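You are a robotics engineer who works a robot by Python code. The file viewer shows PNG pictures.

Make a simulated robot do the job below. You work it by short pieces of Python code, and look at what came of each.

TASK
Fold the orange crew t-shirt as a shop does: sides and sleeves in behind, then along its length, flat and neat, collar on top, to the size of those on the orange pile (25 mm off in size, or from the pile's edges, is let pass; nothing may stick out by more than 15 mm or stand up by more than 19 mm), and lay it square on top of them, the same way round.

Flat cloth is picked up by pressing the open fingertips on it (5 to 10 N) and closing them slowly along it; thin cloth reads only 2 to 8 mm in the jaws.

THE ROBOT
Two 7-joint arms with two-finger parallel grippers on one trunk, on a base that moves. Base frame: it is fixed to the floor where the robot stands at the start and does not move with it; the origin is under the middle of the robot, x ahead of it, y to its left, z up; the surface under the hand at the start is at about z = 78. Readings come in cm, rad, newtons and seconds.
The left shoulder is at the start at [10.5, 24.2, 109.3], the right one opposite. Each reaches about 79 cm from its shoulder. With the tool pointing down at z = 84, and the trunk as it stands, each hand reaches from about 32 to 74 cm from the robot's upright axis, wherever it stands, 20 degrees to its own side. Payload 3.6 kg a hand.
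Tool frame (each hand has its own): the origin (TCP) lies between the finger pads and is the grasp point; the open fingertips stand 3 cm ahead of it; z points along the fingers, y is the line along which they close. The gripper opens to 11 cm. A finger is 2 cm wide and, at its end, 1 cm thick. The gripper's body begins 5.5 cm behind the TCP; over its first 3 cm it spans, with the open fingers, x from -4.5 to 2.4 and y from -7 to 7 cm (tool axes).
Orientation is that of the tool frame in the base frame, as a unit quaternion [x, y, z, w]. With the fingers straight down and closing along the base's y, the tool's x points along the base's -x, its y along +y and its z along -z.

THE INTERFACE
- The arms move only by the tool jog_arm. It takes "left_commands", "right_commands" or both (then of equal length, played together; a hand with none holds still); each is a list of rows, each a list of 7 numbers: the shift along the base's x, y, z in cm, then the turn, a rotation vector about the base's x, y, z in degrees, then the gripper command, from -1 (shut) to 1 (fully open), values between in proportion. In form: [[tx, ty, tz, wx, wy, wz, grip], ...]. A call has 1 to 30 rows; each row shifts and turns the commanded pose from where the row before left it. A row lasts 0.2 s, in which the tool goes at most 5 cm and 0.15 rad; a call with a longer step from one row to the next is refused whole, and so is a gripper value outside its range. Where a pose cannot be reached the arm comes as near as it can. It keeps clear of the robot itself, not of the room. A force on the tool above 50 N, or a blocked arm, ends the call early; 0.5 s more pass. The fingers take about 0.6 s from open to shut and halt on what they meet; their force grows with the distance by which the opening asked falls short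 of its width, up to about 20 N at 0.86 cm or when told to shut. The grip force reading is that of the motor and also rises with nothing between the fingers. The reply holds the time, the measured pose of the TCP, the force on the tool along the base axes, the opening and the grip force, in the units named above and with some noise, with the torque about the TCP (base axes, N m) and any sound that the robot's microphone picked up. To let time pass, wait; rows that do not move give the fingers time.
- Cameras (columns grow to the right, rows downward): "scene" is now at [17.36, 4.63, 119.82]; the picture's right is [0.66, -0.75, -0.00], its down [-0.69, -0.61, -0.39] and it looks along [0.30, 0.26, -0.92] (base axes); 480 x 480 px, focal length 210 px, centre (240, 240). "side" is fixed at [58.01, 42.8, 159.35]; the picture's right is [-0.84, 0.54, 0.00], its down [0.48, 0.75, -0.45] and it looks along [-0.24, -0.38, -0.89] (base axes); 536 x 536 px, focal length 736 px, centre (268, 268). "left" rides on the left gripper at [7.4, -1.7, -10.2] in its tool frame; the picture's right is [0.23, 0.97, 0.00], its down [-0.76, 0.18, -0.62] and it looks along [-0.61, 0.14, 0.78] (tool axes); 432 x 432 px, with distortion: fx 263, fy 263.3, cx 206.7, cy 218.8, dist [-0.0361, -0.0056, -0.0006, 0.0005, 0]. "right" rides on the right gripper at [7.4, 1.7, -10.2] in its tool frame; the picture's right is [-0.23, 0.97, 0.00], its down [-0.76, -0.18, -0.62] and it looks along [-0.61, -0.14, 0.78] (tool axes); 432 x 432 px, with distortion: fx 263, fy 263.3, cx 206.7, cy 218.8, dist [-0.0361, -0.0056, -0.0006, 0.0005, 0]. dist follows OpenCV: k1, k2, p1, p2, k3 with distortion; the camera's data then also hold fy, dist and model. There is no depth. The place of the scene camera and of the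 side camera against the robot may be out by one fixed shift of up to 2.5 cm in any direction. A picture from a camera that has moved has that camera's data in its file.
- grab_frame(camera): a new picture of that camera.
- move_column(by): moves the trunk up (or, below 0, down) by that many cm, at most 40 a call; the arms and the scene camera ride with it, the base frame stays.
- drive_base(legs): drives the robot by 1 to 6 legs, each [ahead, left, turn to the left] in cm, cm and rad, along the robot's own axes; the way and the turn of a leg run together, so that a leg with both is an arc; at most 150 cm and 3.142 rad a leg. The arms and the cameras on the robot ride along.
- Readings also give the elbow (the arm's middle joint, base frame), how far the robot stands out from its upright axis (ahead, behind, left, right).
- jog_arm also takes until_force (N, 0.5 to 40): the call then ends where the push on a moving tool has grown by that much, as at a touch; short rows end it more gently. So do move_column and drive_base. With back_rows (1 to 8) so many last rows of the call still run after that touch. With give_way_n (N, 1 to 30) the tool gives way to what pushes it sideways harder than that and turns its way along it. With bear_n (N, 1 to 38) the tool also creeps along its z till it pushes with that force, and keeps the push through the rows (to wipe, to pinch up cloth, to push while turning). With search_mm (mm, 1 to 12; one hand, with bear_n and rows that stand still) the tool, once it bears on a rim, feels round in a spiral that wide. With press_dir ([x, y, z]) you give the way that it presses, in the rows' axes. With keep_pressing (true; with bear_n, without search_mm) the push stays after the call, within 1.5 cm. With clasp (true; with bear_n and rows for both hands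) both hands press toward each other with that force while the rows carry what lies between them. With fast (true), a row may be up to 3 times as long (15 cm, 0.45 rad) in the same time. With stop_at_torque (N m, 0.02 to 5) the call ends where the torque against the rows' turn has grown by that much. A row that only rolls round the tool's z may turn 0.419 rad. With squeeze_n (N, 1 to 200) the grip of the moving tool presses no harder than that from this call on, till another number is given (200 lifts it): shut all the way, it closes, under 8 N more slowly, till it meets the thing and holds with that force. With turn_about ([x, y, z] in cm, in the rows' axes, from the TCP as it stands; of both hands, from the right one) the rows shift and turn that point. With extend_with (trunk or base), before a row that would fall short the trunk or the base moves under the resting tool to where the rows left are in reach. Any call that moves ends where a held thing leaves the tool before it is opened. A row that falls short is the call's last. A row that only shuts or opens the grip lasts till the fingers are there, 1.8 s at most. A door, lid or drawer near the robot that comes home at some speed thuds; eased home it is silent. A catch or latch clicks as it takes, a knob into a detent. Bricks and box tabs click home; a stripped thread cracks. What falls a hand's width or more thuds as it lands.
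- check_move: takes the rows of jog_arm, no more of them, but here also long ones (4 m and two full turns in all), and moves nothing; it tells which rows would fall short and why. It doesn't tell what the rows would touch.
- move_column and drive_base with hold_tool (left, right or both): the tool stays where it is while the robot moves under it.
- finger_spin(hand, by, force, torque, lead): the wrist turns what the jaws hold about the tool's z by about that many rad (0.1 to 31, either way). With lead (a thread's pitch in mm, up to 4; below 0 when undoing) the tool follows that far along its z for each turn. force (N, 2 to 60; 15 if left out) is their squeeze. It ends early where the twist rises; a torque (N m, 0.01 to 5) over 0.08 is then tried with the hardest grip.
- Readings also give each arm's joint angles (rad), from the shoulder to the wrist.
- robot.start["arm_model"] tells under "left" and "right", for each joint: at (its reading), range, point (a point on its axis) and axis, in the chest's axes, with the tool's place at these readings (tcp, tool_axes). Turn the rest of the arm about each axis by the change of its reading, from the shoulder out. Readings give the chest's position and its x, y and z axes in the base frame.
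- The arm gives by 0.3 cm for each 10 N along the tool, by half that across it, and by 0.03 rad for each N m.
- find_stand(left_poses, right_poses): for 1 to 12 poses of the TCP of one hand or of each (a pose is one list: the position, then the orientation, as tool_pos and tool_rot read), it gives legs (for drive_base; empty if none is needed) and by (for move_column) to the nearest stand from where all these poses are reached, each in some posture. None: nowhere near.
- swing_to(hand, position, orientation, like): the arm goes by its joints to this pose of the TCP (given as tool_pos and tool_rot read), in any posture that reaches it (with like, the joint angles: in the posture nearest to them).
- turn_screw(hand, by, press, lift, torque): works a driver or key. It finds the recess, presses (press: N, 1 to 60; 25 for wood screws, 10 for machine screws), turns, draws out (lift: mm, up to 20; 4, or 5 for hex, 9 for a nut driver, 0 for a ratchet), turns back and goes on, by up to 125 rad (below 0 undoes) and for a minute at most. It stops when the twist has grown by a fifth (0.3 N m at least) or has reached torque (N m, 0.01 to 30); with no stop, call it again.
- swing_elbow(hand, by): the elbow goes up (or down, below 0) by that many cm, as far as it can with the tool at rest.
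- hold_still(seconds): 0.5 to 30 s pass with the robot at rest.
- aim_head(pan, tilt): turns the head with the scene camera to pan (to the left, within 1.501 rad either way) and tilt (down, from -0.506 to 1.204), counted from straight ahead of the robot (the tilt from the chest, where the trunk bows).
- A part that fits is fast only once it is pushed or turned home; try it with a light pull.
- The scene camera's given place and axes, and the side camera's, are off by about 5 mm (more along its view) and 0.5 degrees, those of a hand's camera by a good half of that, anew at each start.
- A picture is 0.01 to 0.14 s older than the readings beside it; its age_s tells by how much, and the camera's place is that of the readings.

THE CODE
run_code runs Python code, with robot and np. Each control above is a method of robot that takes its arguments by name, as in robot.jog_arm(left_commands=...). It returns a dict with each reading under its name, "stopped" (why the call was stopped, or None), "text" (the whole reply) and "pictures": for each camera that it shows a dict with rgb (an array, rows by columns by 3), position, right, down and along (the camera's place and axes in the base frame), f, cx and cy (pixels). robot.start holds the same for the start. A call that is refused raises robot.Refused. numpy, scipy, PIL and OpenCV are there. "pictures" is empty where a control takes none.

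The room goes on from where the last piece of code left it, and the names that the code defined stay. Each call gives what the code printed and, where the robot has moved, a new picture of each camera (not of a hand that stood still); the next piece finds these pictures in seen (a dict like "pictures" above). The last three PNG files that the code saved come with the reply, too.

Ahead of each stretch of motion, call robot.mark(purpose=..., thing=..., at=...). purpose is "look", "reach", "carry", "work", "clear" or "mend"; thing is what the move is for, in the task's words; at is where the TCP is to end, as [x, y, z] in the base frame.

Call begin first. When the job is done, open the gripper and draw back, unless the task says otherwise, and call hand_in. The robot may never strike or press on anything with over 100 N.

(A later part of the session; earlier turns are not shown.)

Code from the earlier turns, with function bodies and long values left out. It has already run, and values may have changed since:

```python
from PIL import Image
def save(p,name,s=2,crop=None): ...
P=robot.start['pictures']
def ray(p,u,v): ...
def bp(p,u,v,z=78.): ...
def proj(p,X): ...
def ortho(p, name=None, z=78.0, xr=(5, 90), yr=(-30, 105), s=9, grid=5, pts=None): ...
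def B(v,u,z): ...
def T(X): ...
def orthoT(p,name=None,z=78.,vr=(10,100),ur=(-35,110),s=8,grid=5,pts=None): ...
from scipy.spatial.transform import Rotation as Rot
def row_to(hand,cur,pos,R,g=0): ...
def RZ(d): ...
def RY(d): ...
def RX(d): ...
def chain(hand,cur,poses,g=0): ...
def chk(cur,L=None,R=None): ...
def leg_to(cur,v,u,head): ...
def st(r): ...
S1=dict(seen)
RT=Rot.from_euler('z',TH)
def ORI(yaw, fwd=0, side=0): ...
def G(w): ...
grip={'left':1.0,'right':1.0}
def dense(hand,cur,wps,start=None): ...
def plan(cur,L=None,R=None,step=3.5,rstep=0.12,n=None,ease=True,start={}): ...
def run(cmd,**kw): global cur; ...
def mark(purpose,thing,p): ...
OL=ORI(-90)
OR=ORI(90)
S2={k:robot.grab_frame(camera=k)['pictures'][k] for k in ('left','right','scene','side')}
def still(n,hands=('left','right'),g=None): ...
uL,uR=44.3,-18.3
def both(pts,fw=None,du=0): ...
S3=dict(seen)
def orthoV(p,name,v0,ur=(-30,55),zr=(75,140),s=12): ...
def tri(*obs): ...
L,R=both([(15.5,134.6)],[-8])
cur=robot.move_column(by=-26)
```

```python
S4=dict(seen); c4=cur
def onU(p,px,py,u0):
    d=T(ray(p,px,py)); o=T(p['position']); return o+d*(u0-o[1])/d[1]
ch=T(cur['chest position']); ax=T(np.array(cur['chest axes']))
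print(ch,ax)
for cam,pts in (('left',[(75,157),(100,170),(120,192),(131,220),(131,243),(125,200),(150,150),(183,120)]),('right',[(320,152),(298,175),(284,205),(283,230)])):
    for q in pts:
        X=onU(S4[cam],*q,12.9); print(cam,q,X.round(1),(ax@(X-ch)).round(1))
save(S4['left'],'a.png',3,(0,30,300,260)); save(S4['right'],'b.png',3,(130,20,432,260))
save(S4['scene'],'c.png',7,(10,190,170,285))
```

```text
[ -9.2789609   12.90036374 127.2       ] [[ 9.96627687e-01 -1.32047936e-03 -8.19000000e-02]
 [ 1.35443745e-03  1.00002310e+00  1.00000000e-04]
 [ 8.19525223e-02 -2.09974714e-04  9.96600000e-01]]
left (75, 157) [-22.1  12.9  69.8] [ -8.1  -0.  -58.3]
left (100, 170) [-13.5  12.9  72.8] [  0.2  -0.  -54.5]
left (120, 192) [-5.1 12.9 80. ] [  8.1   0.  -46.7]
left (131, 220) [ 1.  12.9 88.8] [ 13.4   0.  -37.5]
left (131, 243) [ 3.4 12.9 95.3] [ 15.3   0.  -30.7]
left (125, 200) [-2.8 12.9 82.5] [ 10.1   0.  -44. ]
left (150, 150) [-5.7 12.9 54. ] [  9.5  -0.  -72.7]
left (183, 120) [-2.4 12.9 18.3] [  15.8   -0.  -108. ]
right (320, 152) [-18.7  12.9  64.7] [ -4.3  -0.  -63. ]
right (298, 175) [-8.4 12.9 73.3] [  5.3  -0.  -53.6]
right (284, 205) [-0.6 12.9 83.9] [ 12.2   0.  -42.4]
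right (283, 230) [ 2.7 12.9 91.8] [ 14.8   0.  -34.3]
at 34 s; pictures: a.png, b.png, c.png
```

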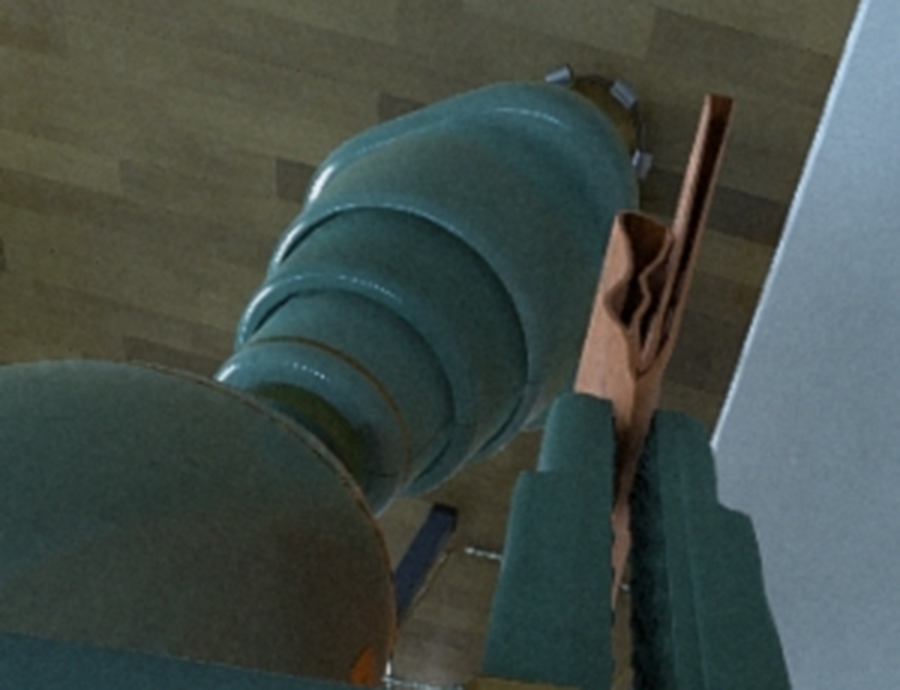

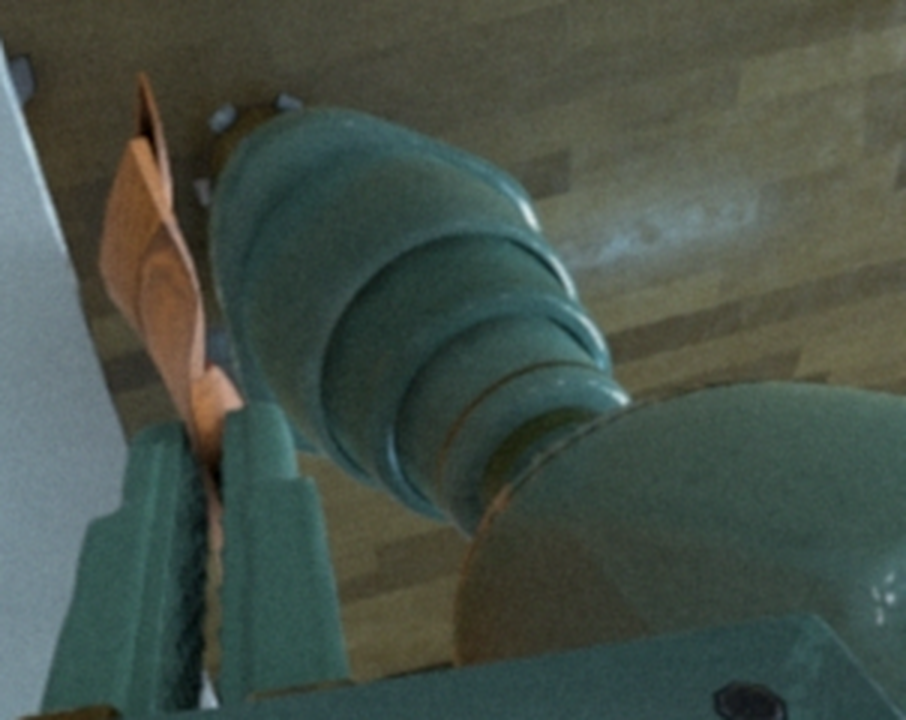

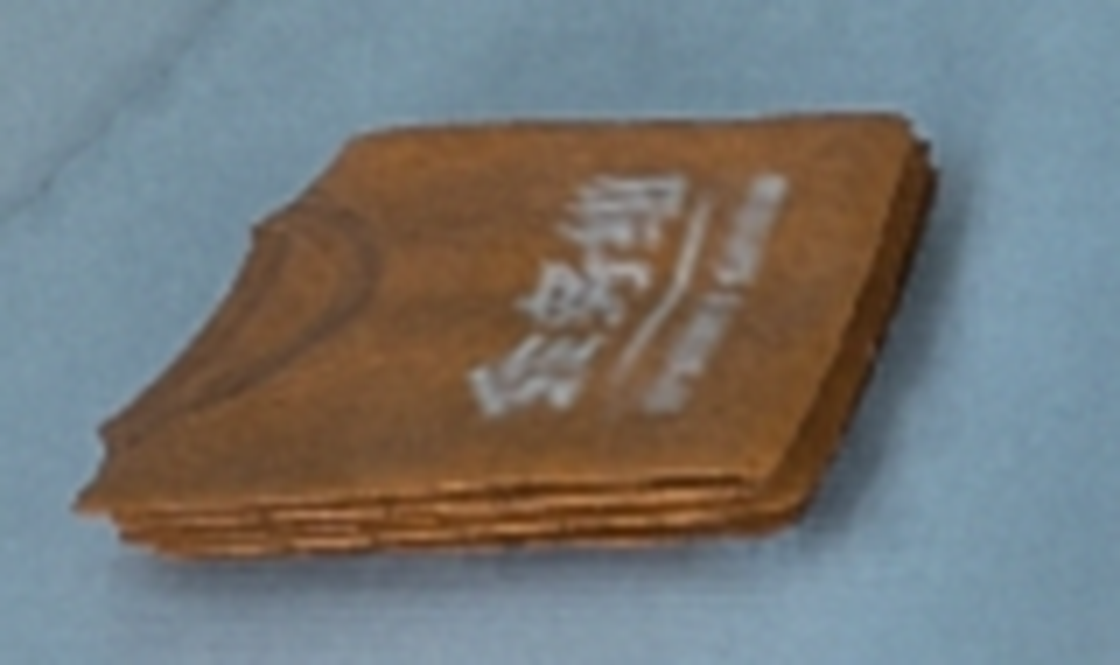

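```python
mark('work','orange crew t-shirt, drape it at the table edge',(23,44.3,94.5))
L,R=both([(18,116),(23,112)],[-6,-5])
cmd=plan(cur,L,R,step=2); print(robot.check_move(**cmd)['text'])
run(cmd)
cur=robot.move_column(by=-17.4); st(cur); print(cur['chest axes'])
```

```text
every row is in reach
t 36.7 stopped None base vu [-11.9  12.9] head 0.1 chest [ -9.2  12.9 127.2] travel [-38.6, 37.7]
  left [ 23.    44.37 111.96] F [-0.3 -0.8 -0.5] w 0.61 gf 1.8 q [ 2.27  1.2  -2.15  2.18  2.4  -1.83 -0.09] elb [  5.  65. 134.]
  right [ 23.53 -18.31 111.92] F [-0.3  0.6 -0.5] w 0.61 gf 2.0 q [ 2.25  1.18 -2.13  2.16  2.4  -1.82 -0.1 ] elb [  5. -39. 134.]
t 39.4 stopped None base vu [-11.9  12.9] head 0.1 chest [ -3.7  12.9 109.8] travel [-21.2, 55.1]
  left [22.97 44.31 94.56] F [-0.1 -0.7 -0.5] w 0.61 gf 2.0 q [ 1.89  1.38 -1.49  2.39  2.5  -2.13  0.2 ] elb [  7.  67. 110.]
  right [ 23.53 -18.32  94.56] F [0.2 0.7 0.1] w 0.61 gf 2.2 q [ 1.9   1.35 -1.51  2.36  2.5  -2.12  0.18] elb [  8. -41. 111.]
[[0.9419, 0.237, -0.238], [-0.244, 0.9698, 0.0], [0.2308, 0.0581, 0.9713]]
at 40 s; pictures: scene, right, left, side
```

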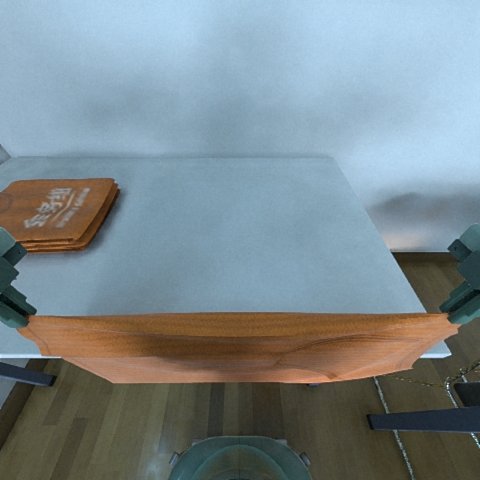

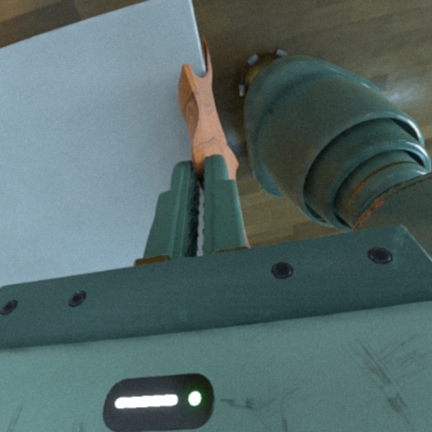

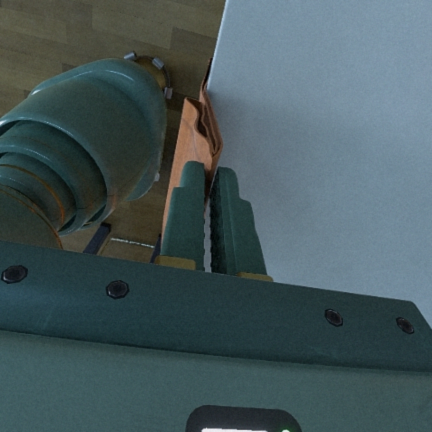

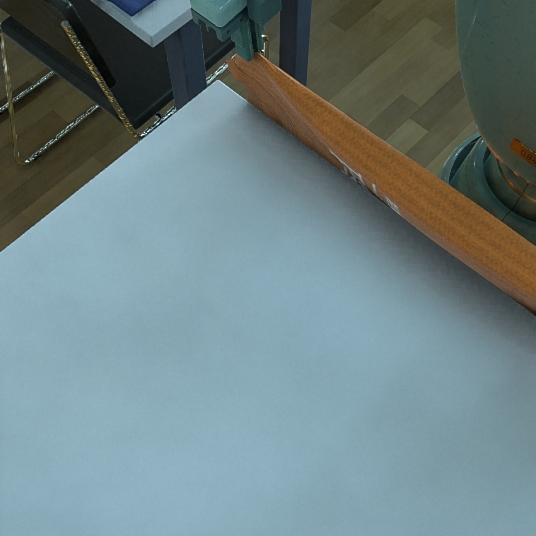

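```python
mark('work','orange crew t-shirt, draw it face down onto the table',(55,44.3,87))
L,R=both([(35,94),(55,87)],[-12,-10])
cmd=plan(cur,L,R,step=1.8); print(robot.check_move(**cmd)['text'])
run(cmd)
orthoT(robot.grab_frame(camera='scene')['pictures']['scene'],'a.png',z=78.5)
```

```text
right hand would fall short: row 21 (row 21: the arm is stretched; short by 0.8 cm and 0.0 rad; the last pose is in reach with the trunk moved by -15.0 cm; with extend_with the robot looks for a place from which the rows are in reach)
t 44.7 stopped None base vu [-11.9  12.9] head 0.1 chest [ -3.6  12.9 109.8] travel [-21.2, 55.1]
  left [54.74 44.31 87.  ] F [-0.6 -0.6 -0.3] w 0.61 gf 1.9 q [ 1.73  0.22 -1.36  0.22  2.1  -2.12 -0.86] elb [ 29.  41. 107.]
  right [ 54.8  -18.28  87.23] F [-0.5  0.5 -0.4] w 0.61 gf 2.0 q [ 1.74  0.16 -1.32  0.1   2.02 -2.1  -0.92] elb [ 29. -14. 108.]
at 45 s; pictures: scene, right, left, side, a.png
```

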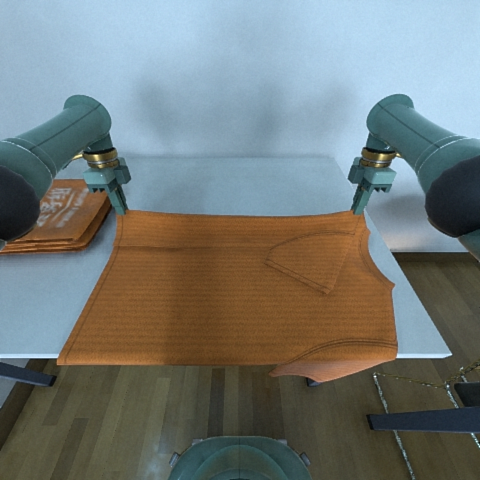

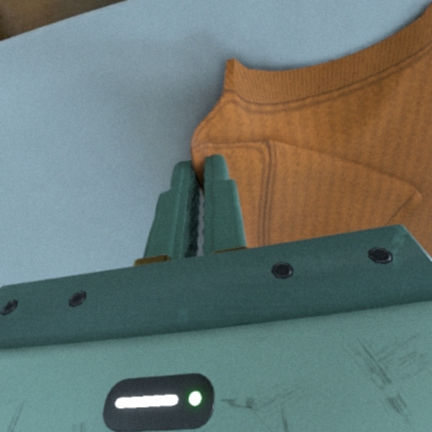

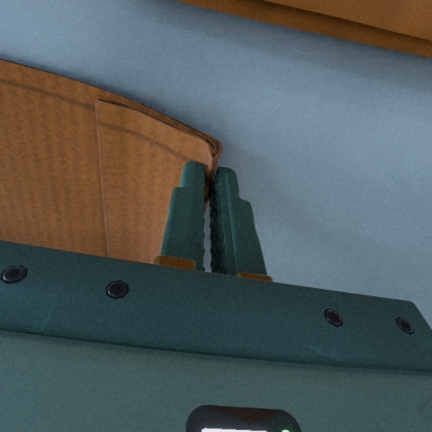

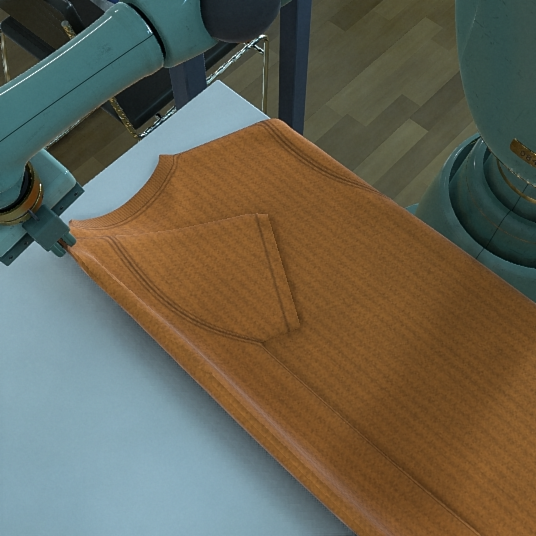

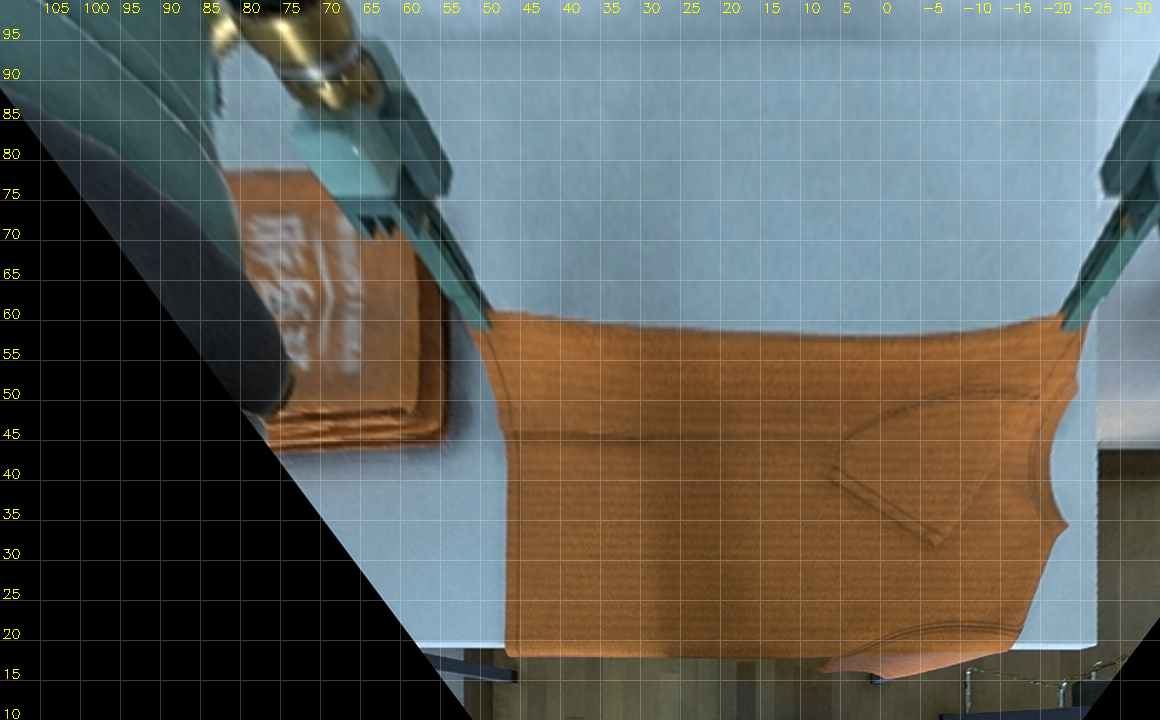

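```python
mark('work','orange crew t-shirt, draw it face down onto the table',(68,44.3,87))
cur=robot.drive_base(legs=[[13,0,0]]); st(cur)
for v,f in ((71.3,0),(71.5,4),(72.5,8)):
    L,R=both([(v,82.3)],[f])
    print(v,f,robot.check_move(**plan(cur,L,R,step=1.2))['text'][:300])
orthoT(robot.grab_frame(camera='scene')['pictures']['scene'],'a.png',z=78.5)
```

```text
t 48.1 stopped None base vu [ 0.7 12.7] head -0.0 chest [  9.3  12.9 109.8] travel [-21.1, 55.2]
  left [67.67 44.28 86.97] F [-0.1 -0.7 -0.3] w 0.61 gf 2.3 q [ 1.73  0.22 -1.36  0.22  2.1  -2.12 -0.86] elb [ 42.  41. 107.]
  right [ 67.73 -18.27  87.2 ] F [ 0.1  1.  -0.4] w 0.61 gf 2.6 q [ 1.74  0.16 -1.32  0.1   2.02 -2.1  -0.92] elb [ 42. -14. 108.]
71.3 0 left hand would fall short: row 4, 7 (row 4: the arm is stretched; short by 1.1 cm and 0.035 rad; the last pose is in reach with the trunk moved by -15.0 cm; with extend_with the robot looks for a place from which the rows are in reach)
right hand would fall short: row 3, 5, 7 (row 3: the arm is str
71.5 4 every row is in reach
72.5 8 every row is in reach
at 49 s; pictures: scene, right, left, side, a.png
```

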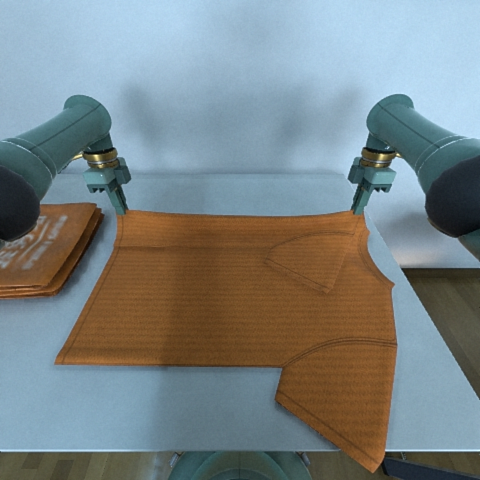

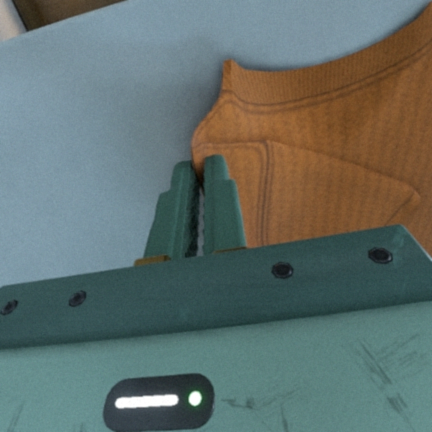

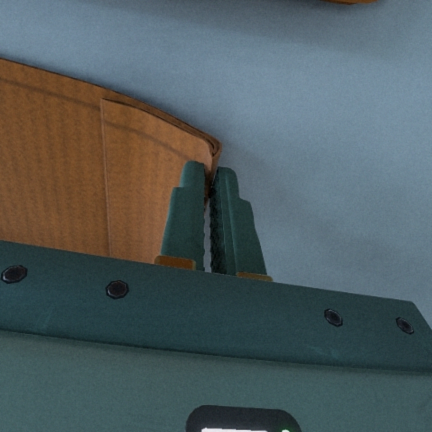

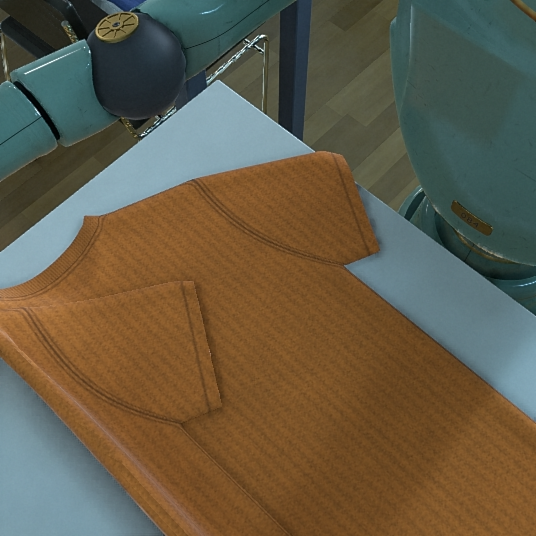

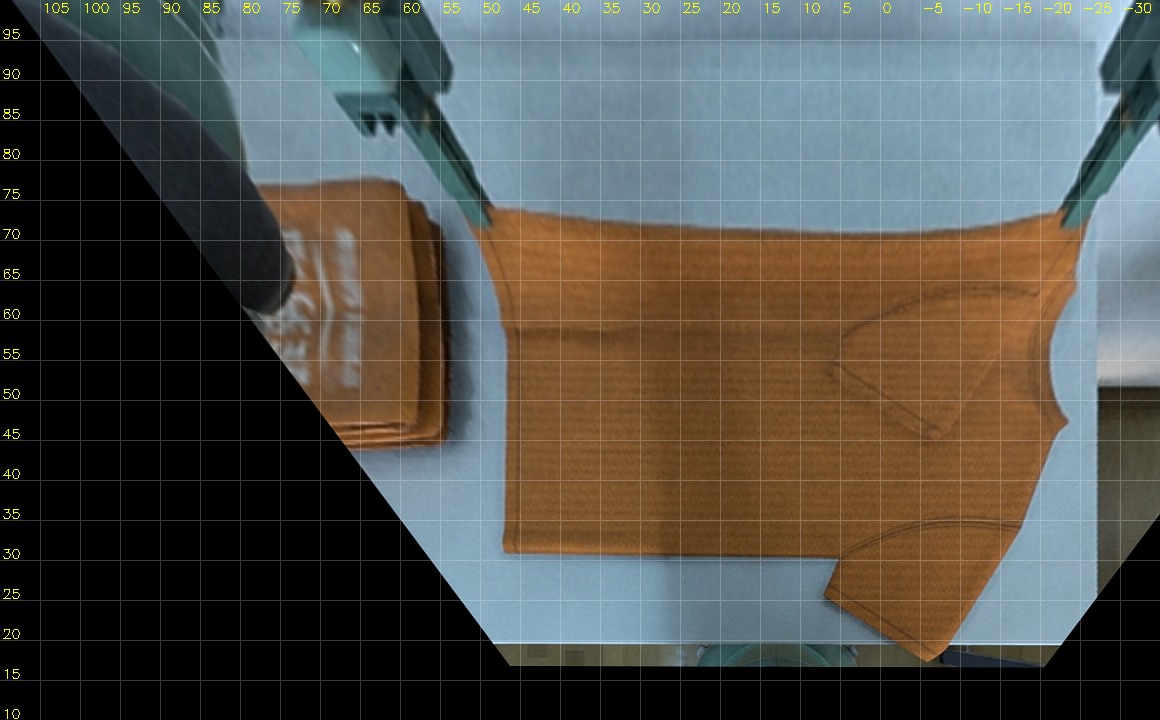

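```python
mark('work','orange crew t-shirt, lay the first fold down',(72.2,44.3,82))
L=[([70.6,uL,84.2],ORI(-90,2)),([72.0,uL,82.1],ORI(-90,8))]
R=[([71.1,uR,84.3],ORI(90,3)),([72.8,uR,82.2],ORI(90,9))]
cmd=plan(cur,L,R,step=1.2,rstep=0.06); t=robot.check_move(**cmd)['text']; print(t)
if t.startswith('every'):
    run(cmd)
```

```text
every row is in reach
t 52.0 stopped None base vu [ 0.7 12.7] head -0.0 chest [  9.2  12.9 109.8] travel [-21.1, 55.2]
  left [71.99 44.28 82.09] F [-0.5 -0.4  1.6] w 0.61 gf 2.8 q [ 1.62  0.4  -1.4   0.58  1.84 -1.6  -0.91] elb [ 41.  46. 104.]
  right [ 72.72 -18.43  82.21] F [-0.2  1.2  1.1] w 0.65 gf 2.4 q [ 1.63  0.36 -1.42  0.5   1.84 -1.56 -0.97] elb [ 41. -20. 104.]
at 52 s; pictures: scene, right, left, side
```

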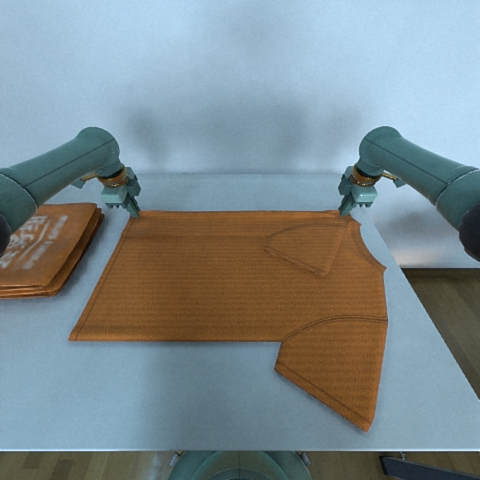

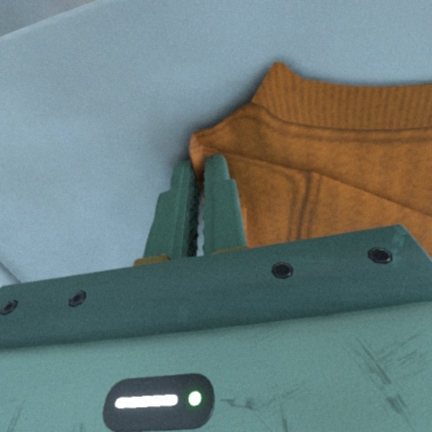

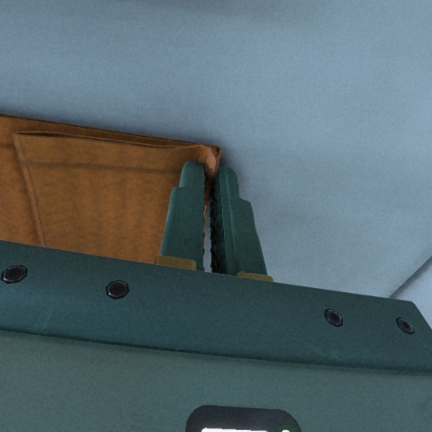

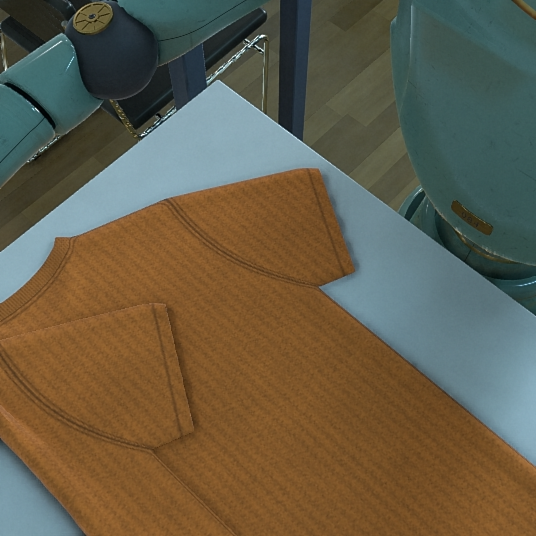

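```python
mark('clear','orange crew t-shirt',(70,44.3,90))
grip['left']=grip['right']=G(0.6)
L=[([72.5,uL,82.4],ORI(-90,9.5),G(1.8)),([73.0,uL,82.9],ORI(-90,11),G(3)),([72.6,uL,85.5],ORI(-90,11),G(3.3)),([69,uL,90],ORI(-90,8),G(3.5))]
R=[([73.2,uR,82.5],ORI(90,10.5),G(1.8)),([73.7,uR,83.0],ORI(90,12),G(3)),([73.3,uR,85.5],ORI(90,12),G(3.3)),([69,uR,90],ORI(90,8),G(3.5))]
c1=plan(cur,L[:2],R[:2],n=4,ease=False)
g0=dict(grip); grip['left']=grip['right']=G(3)
c2=plan(cur,L[2:],R[2:],step=2.2,start={'left':L[1],'right':R[1]}); grip.update(g0)
cmd={k:c1[k]+c2[k] for k in c1}
t=robot.check_move(**cmd)['text']; print(t)
if t.startswith('every'):
    run(cmd)
    S5={k:robot.grab_frame(camera=k)['pictures'][k] for k in ('left','right','scene','side')}
    orthoT(S5['scene'],'a.png',z=78.7,vr=(15,85),ur=(-30,65),s=12)
    orthoT(S5['left'],'b.png',z=78.7,vr=(45,85),ur=(25,60),s=20,grid=2)
    orthoT(S5['right'],'c.png',z=78.7,vr=(45,85),ur=(-30,10),s=20,grid=2)
```

```text
every row is in reach
t 54.7 stopped None base vu [ 0.7 12.7] head -0.0 chest [  9.3  12.9 109.8] travel [-21.1, 55.2]
  left [69.05 44.32 89.94] F [ 0.1  0.1 -0.2] w 3.31 gf 0.1 q [ 1.72  0.6  -1.38  0.99  1.95 -1.82 -0.62] elb [ 39.  52. 107.]
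  right [ 69.02 -18.28  89.98] F [ 0.3 -0.3  0.1] w 3.34 gf 0.1 q [ 1.76  0.59 -1.47  0.98  2.   -1.78 -0.63] elb [ 39. -26. 108.]
at 55 s; pictures: scene, right, left, side, a.png, b.png, c.png
```

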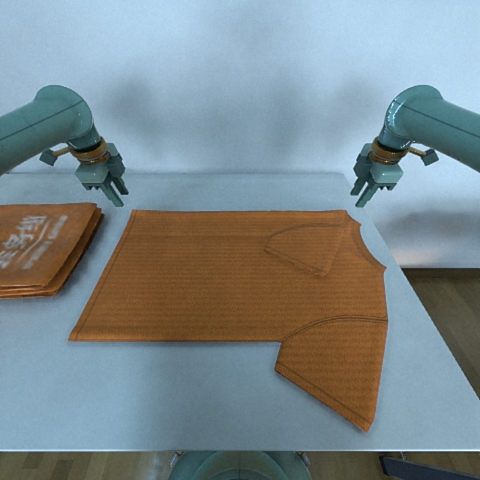

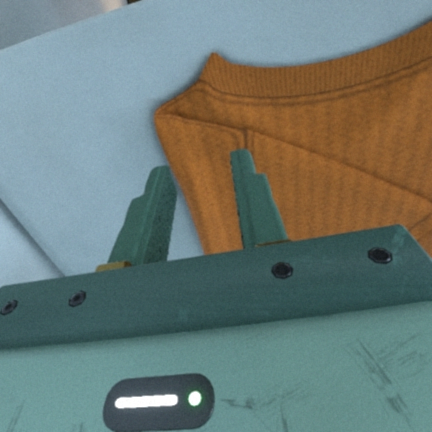

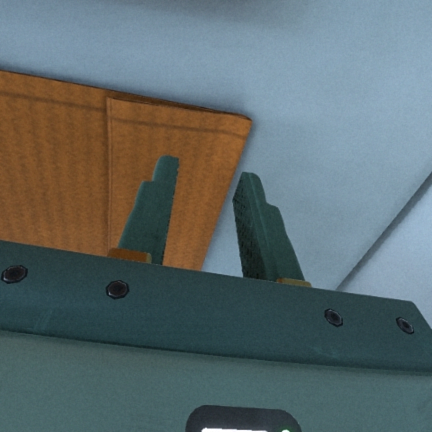

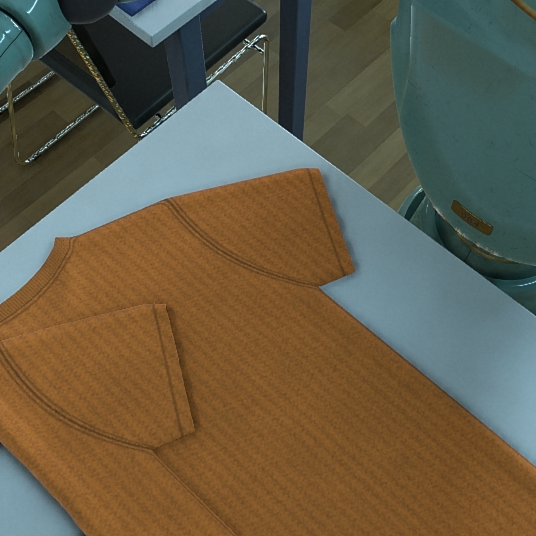

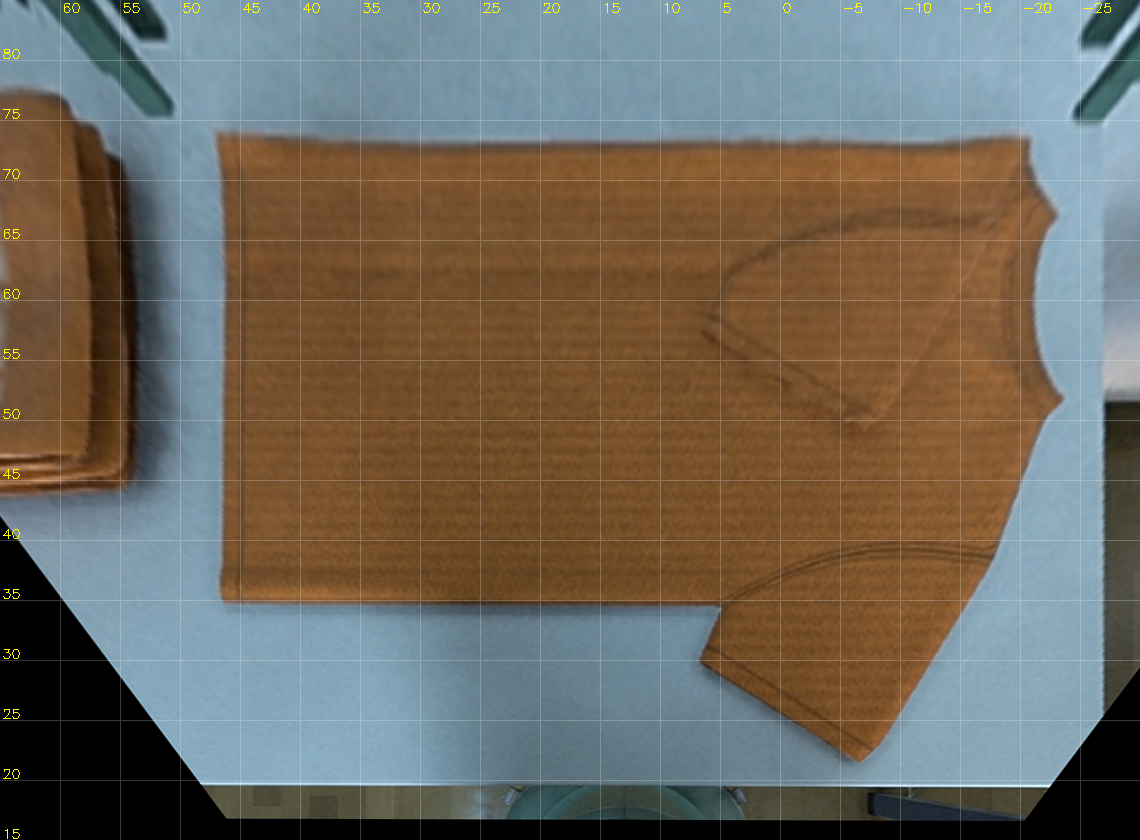

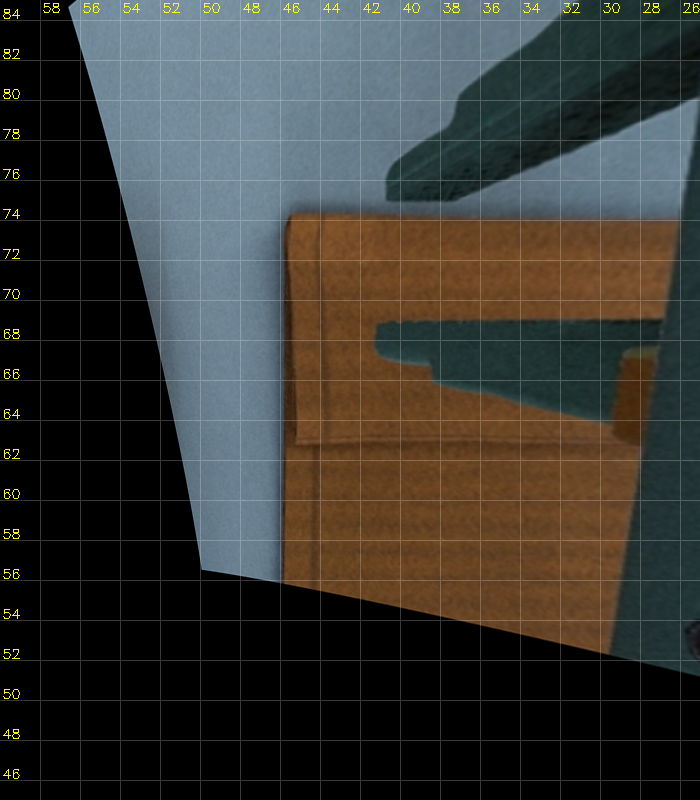

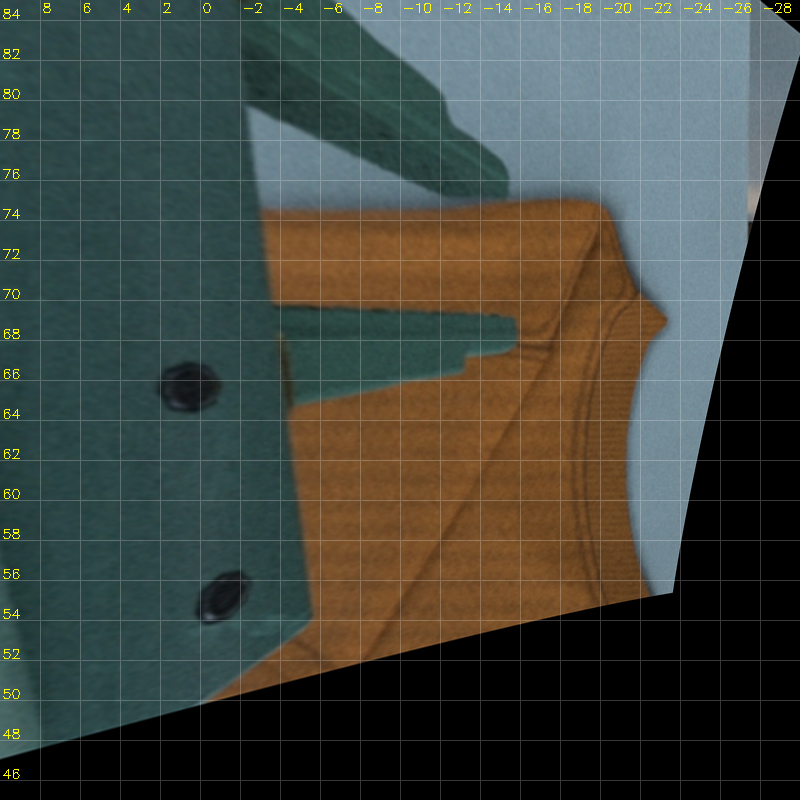

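```python
a,b=S4['scene'],P['scene']
for nm,pa,pb in (('near collar corner',(20.7,262.6),(4.2,88.3)),('near fold',(120,258.3),(100,121.7)),('far collar corner',(61.4,209.3),(72.5,39.7)),('tip near',(24,251.7),(16.3,78.3)),('tip far',(46.1,222.9),(53,52))):
    print(nm,tri((a,*pa),(b,*pb)))
ims=[orthoT(p,None,z=82.5,vr=(38,80),ur=(46,96),s=12,grid=2) for p in (P['scene'],S4['scene'],S3['left'],S5['scene'])]
Image.fromarray(np.vstack([np.hstack(ims[:2]),np.hstack(ims[2:])])).save('a.png')
ims=[orthoT(p,None,z=82.5,vr=(38,80),ur=(46,96),s=12,grid=2) for p in (P['left'],S1['left'],S2['left'],S2['scene'])]
Image.fromarray(np.vstack([np.hstack(ims[:2]),np.hstack(ims[2:])])).save('b.png')
```

```text
near collar corner (array([42.43, 84.68, 83.53]), array([0.03, 0.03]))
near fold (array([44.45, 53.06, 83.16]), array([0.06, 0.06]))
far collar corner (array([69.18, 86.3 , 83.41]), array([0.07, 0.07]))
tip near (array([47.96, 88.27, 82.3 ]), array([0.01, 0.01]))
tip far (array([62.82, 89.73, 81.98]), array([0.07, 0.07]))
at 55 s; pictures: a.png, b.png
```

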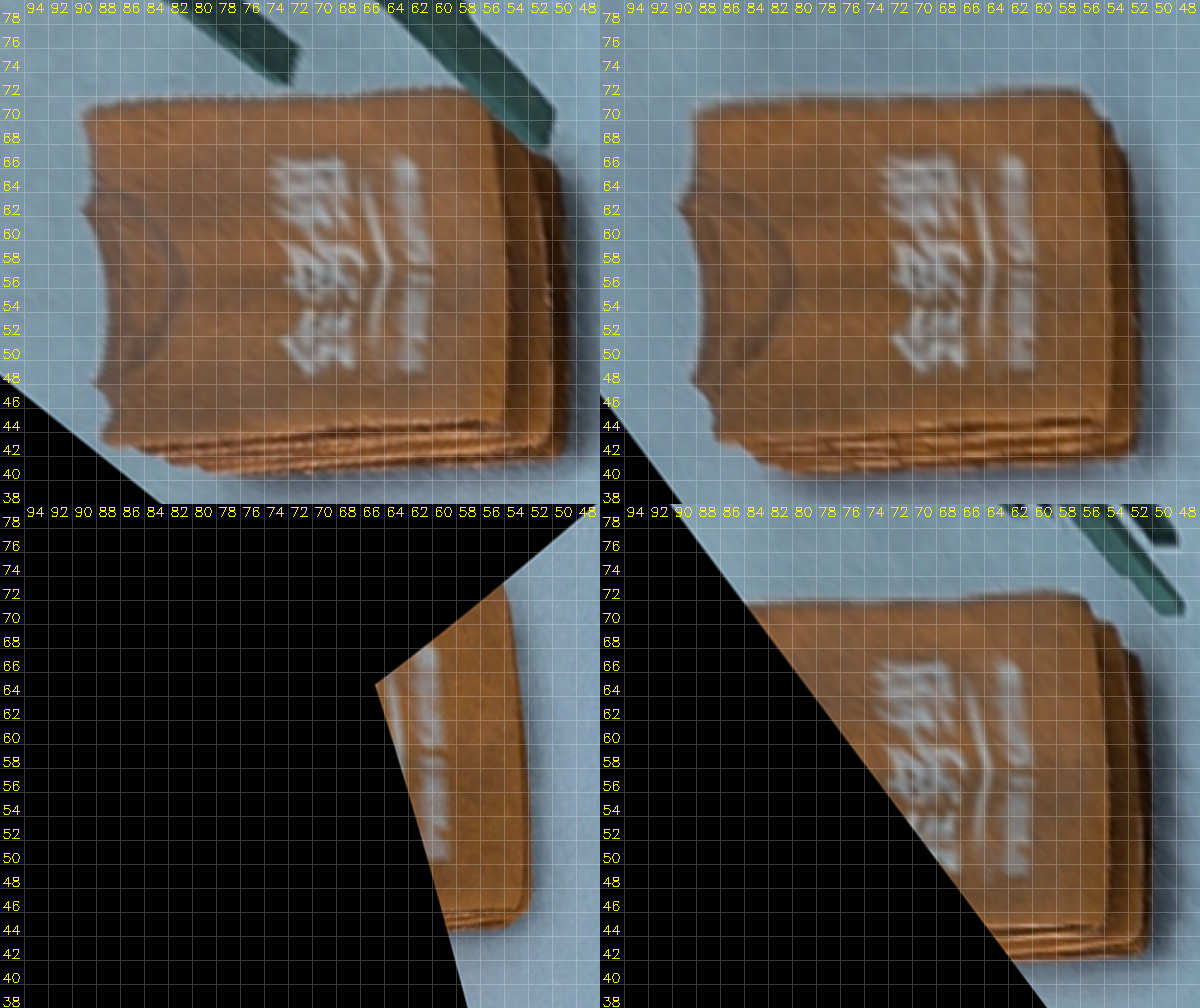

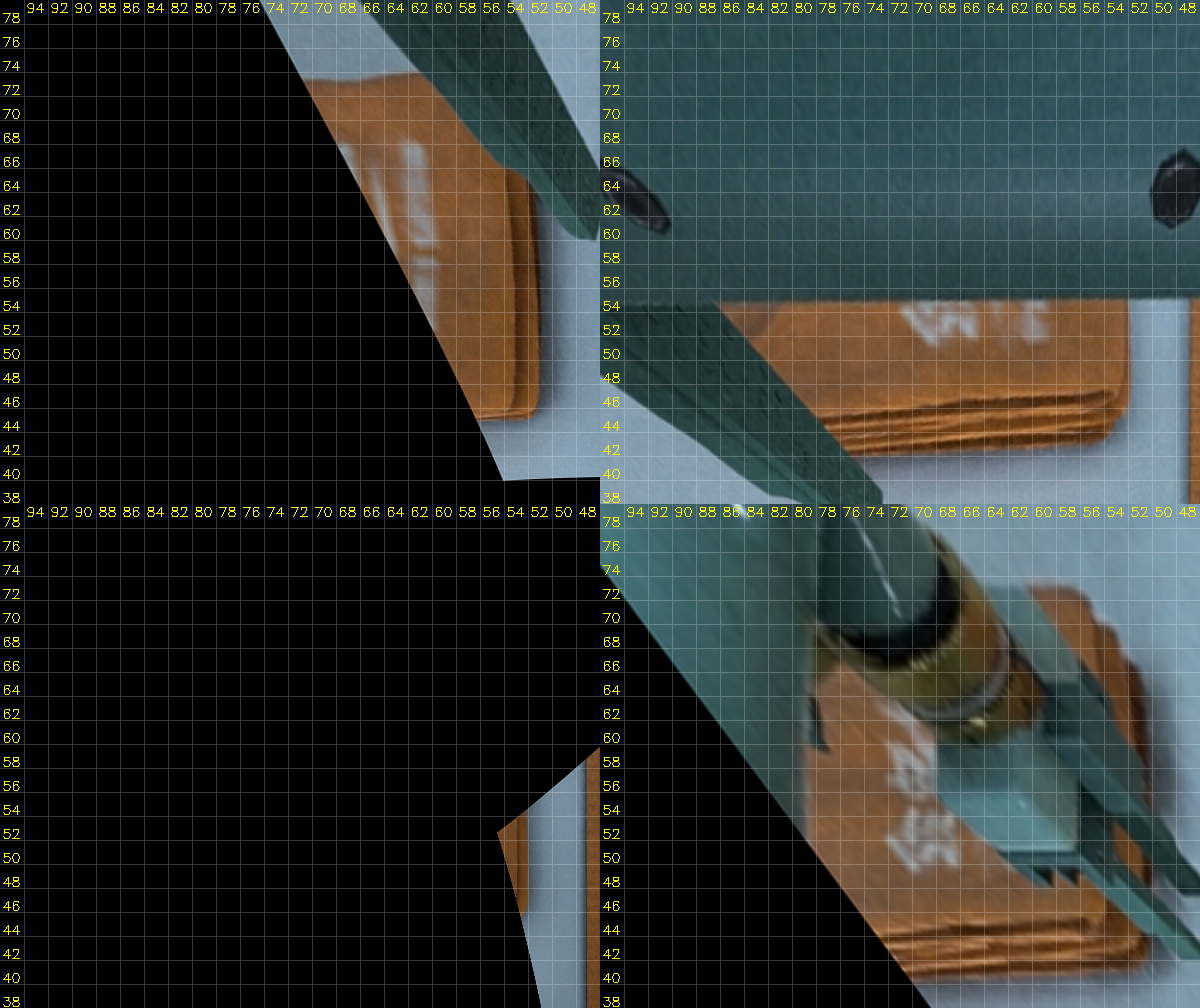

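```python
L=[([52,44.3,93],ORI(-90,3),G(2.8)),([37.8,44.2,87],OL,G(2.8)),([37.8,44.2,81.4],OL,G(2.8))]
R=[([46,-12,93],ORI(90,3),G(2.8)),([26.3,-6,87],OR,G(2.8)),([26.3,-6,81.4],OR,G(2.8))]
print(robot.check_move(**plan(cur,L,R,step=4))['text'])
L+= [([46,44.2,88],OL),([54,44.2,82.5],ORI(-90,-30))]; R+=[([46,-6,99],OR),([66,-6,82.7],ORI(90,-10))]
print(robot.check_move(**plan(cur,L,R,step=4.5,rstep=0.14))['text'])
```

```text
right hand would fall short: row 10, 11, 12, 13 (row 10: joint 4 at its end (1 is at the shoulder); short by 2.8 cm and 0.0 rad; the last pose is in reach with the trunk moved by 10.0 cm; with extend_with the robot looks for a place from which the rows are in reach)
right hand would fall short: row 9, 10, 11, 12, 13, 14, 15, 16 (row 9: joint 4 at its end (1 is at the shoulder); short by 3.7 cm and 0.0 rad; another posture of the arm reaches the last pose; with extend_with the robot looks for a place from which the rows are in reach)
at 55 s; pictures: scene, side
```

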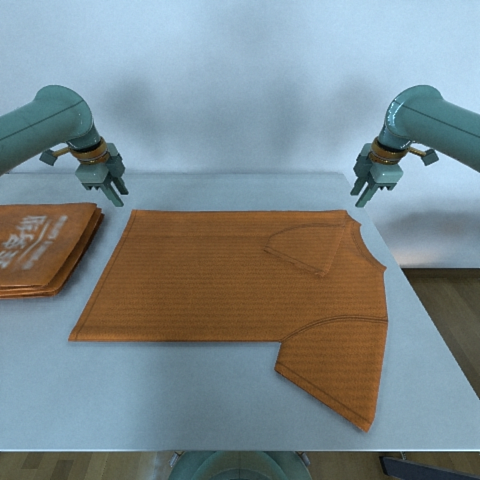

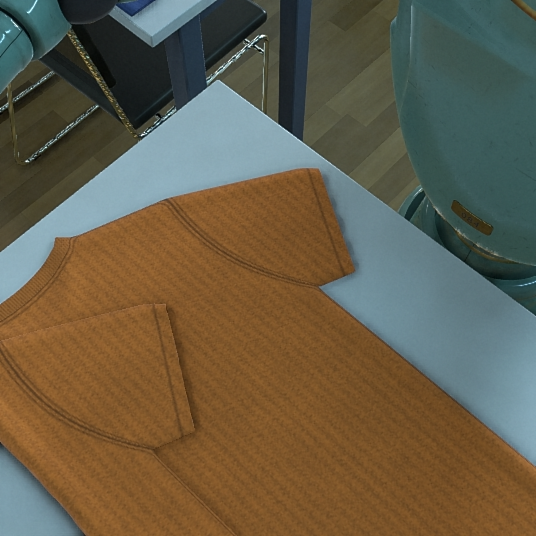

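```python
from scipy.optimize import least_squares
AM=robot.start['arm_model']
def rotm(a,t):
    K=np.array([[0,-a[2],a[1]],[a[2],0,-a[0]],[-a[1],a[0],0]]); return np.eye(3)+np.sin(t)*K+(1-np.cos(t))*K@K
MD={h:dict(at=np.array(m['at']),pt=np.array(m['point']),ax=np.array([np.array(a)/np.linalg.norm(a) for a in m['axis']]),tcp=np.array(m['tcp']),R=np.array(m['tool_axes']).T,rg=np.array(m['range'])) for h,m in AM.items()}
def fk(h,q,full=False):
    m=MD[h]; R=np.eye(3); t=np.zeros(3); pts=[];axs=[]
    for i in range(7):
        pts.append(R@m['pt'][i]+t); axs.append(R@m['ax'][i])
        Ri=rotm(m['ax'][i],q[i]-m['at'][i]); t=t+R@(m['pt'][i]-Ri@m['pt'][i]); R=R@Ri
    if full: return R@m['tcp']+t,R@m['R'],np.array(pts),np.array(axs)
    return R@m['tcp']+t,R@m['R']
def chestT(v,u,hd=0,z=109.8):
    x=np.interp(z,[100,109.8,127.2,140.8],[13,8.3,2.6,0.4]); b=np.interp(z,[100,109.8,127.2,140.8],[20.5,13.8,4.7,1.3])
    Rz=RZ(hd).as_matrix(); return np.array([v,u,z])+Rz@[x,0,0], Rz@RY(b).as_matrix()
def ik(h,ch,p,Rb,q0,mar=0.03):
    Rt=(RT.inv()*Rb).as_matrix(); pc=ch[1].T@(np.array(p,float)-ch[0]); Rc=ch[1].T@Rt
    lo,hi=MD[h]['rg'][:,0]+mar,MD[h]['rg'][:,1]-mar; lo=lo.copy(); lo[3]=0.15
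    q0=np.clip(q0,lo+1e-3,hi-1e-3)
    def f(q):
        a,R=fk(h,q); return np.r_[a-pc,20*Rot.from_matrix(R@Rc.T).as_rotvec(),0.05*(q-q0)]
    def J(q):
        a,R,pts,axs=fk(h,q,True); return np.vstack([np.cross(axs,a-pts).T,20*axs.T,0.05*np.eye(7)])
    s=least_squares(f,q0,J,bounds=(lo,hi),max_nfev=60); return s.x,float(np.linalg.norm(s.fun[:6]))
for h in ('left','right'):
    a,R=fk(h,cur[h+'_joint angles']); ch=chestT(0.9,12.9); print(ch[0]+ch[1]@a,T(cur[h+'_tool_pos']))
qR=np.array(cur['right_joint angles']); qL=np.array(cur['left_joint angles'])
for bv,bu,hd,z in ((0.9,12.9,0,109.8),(-3.5,20,0,109.8),(-3.5,25,0,109.8),(0,25,0,109.8),(0,30,0,109.8),(-1.5,28,0,109.8),(0.9,12.9,0,118),(0.9,20,0,116)):
    ch=chestT(bv,bu,hd,z); out=[]
    for p,R in (([26.3,-6,81.4],OR),([66,-6,82.7],ORI(90,0)),([66,-6,82.7],ORI(90,-10)),([66,-6,82.7],ORI(90,-20))):
        q,e=ik('right',ch,p,R,qR); out.append((round(e,1),round(q[3],2)))
    print(bv,bu,hd,z,out)
def pose(p,R): return [float(x) for x in list(B(*p))+list(R.as_quat())]
print(robot.find_stand(left_poses=[pose([37.8,44.2,81.4],OL),pose([54,44.2,82.5],ORI(-90,-30))],right_poses=[pose([26.3,-6,81.4],OR),pose([66,-6,82.7],ORI(90,-8))])['text'])
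```

```text
[68.87187108 44.38007029 90.03009494] [69.05071318 44.31539133 89.94      ]
[ 68.92752196 -18.19205935  90.01429289] [ 69.02460515 -18.28080918  89.98      ]
0.9 12.9 0 109.8 [(5.0, np.float64(2.48)), (0.0, np.float64(0.98)), (0.0, np.float64(0.61)), (1.4, np.float64(0.19))]
-3.5 20 0 109.8 [(2.5, np.float64(2.48)), (0.0, np.float64(0.44)), (2.1, np.float64(0.19)), (4.5, np.float64(0.19))]
-3.5 25 0 109.8 [(1.8, np.float64(2.48)), (0.0, np.float64(0.31)), (2.3, np.float64(0.19)), (4.7, np.float64(0.19))]
0 25 0 109.8 [(4.0, np.float64(2.48)), (0.0, np.float64(0.88)), (0.0, np.float64(0.38)), (2.2, np.float64(0.19))]
0 30 0 109.8 [(2.3, np.float64(2.48)), (0.0, np.float64(0.8)), (0.4, np.float64(0.19)), (2.7, np.float64(0.19))]
-1.5 28 0 109.8 [(2.2, np.float64(2.48)), (0.0, np.float64(0.66)), (1.2, np.float64(0.19)), (3.6, np.float64(0.19))]
0.9 12.9 0 118 [(0.0, np.float64(2.47)), (0.0, np.float64(0.39)), (2.1, np.float64(0.19)), (4.5, np.float64(0.19))]
0.9 20 0 116 [(1.6, np.float64(2.48)), (0.0, np.float64(0.66)), (1.2, np.float64(0.19)), (3.6, np.float64(0.19))]
legs: [[7.5, 30.0, 0.0]]
by: 0.0
at 55 s; pictures: scene, side
```

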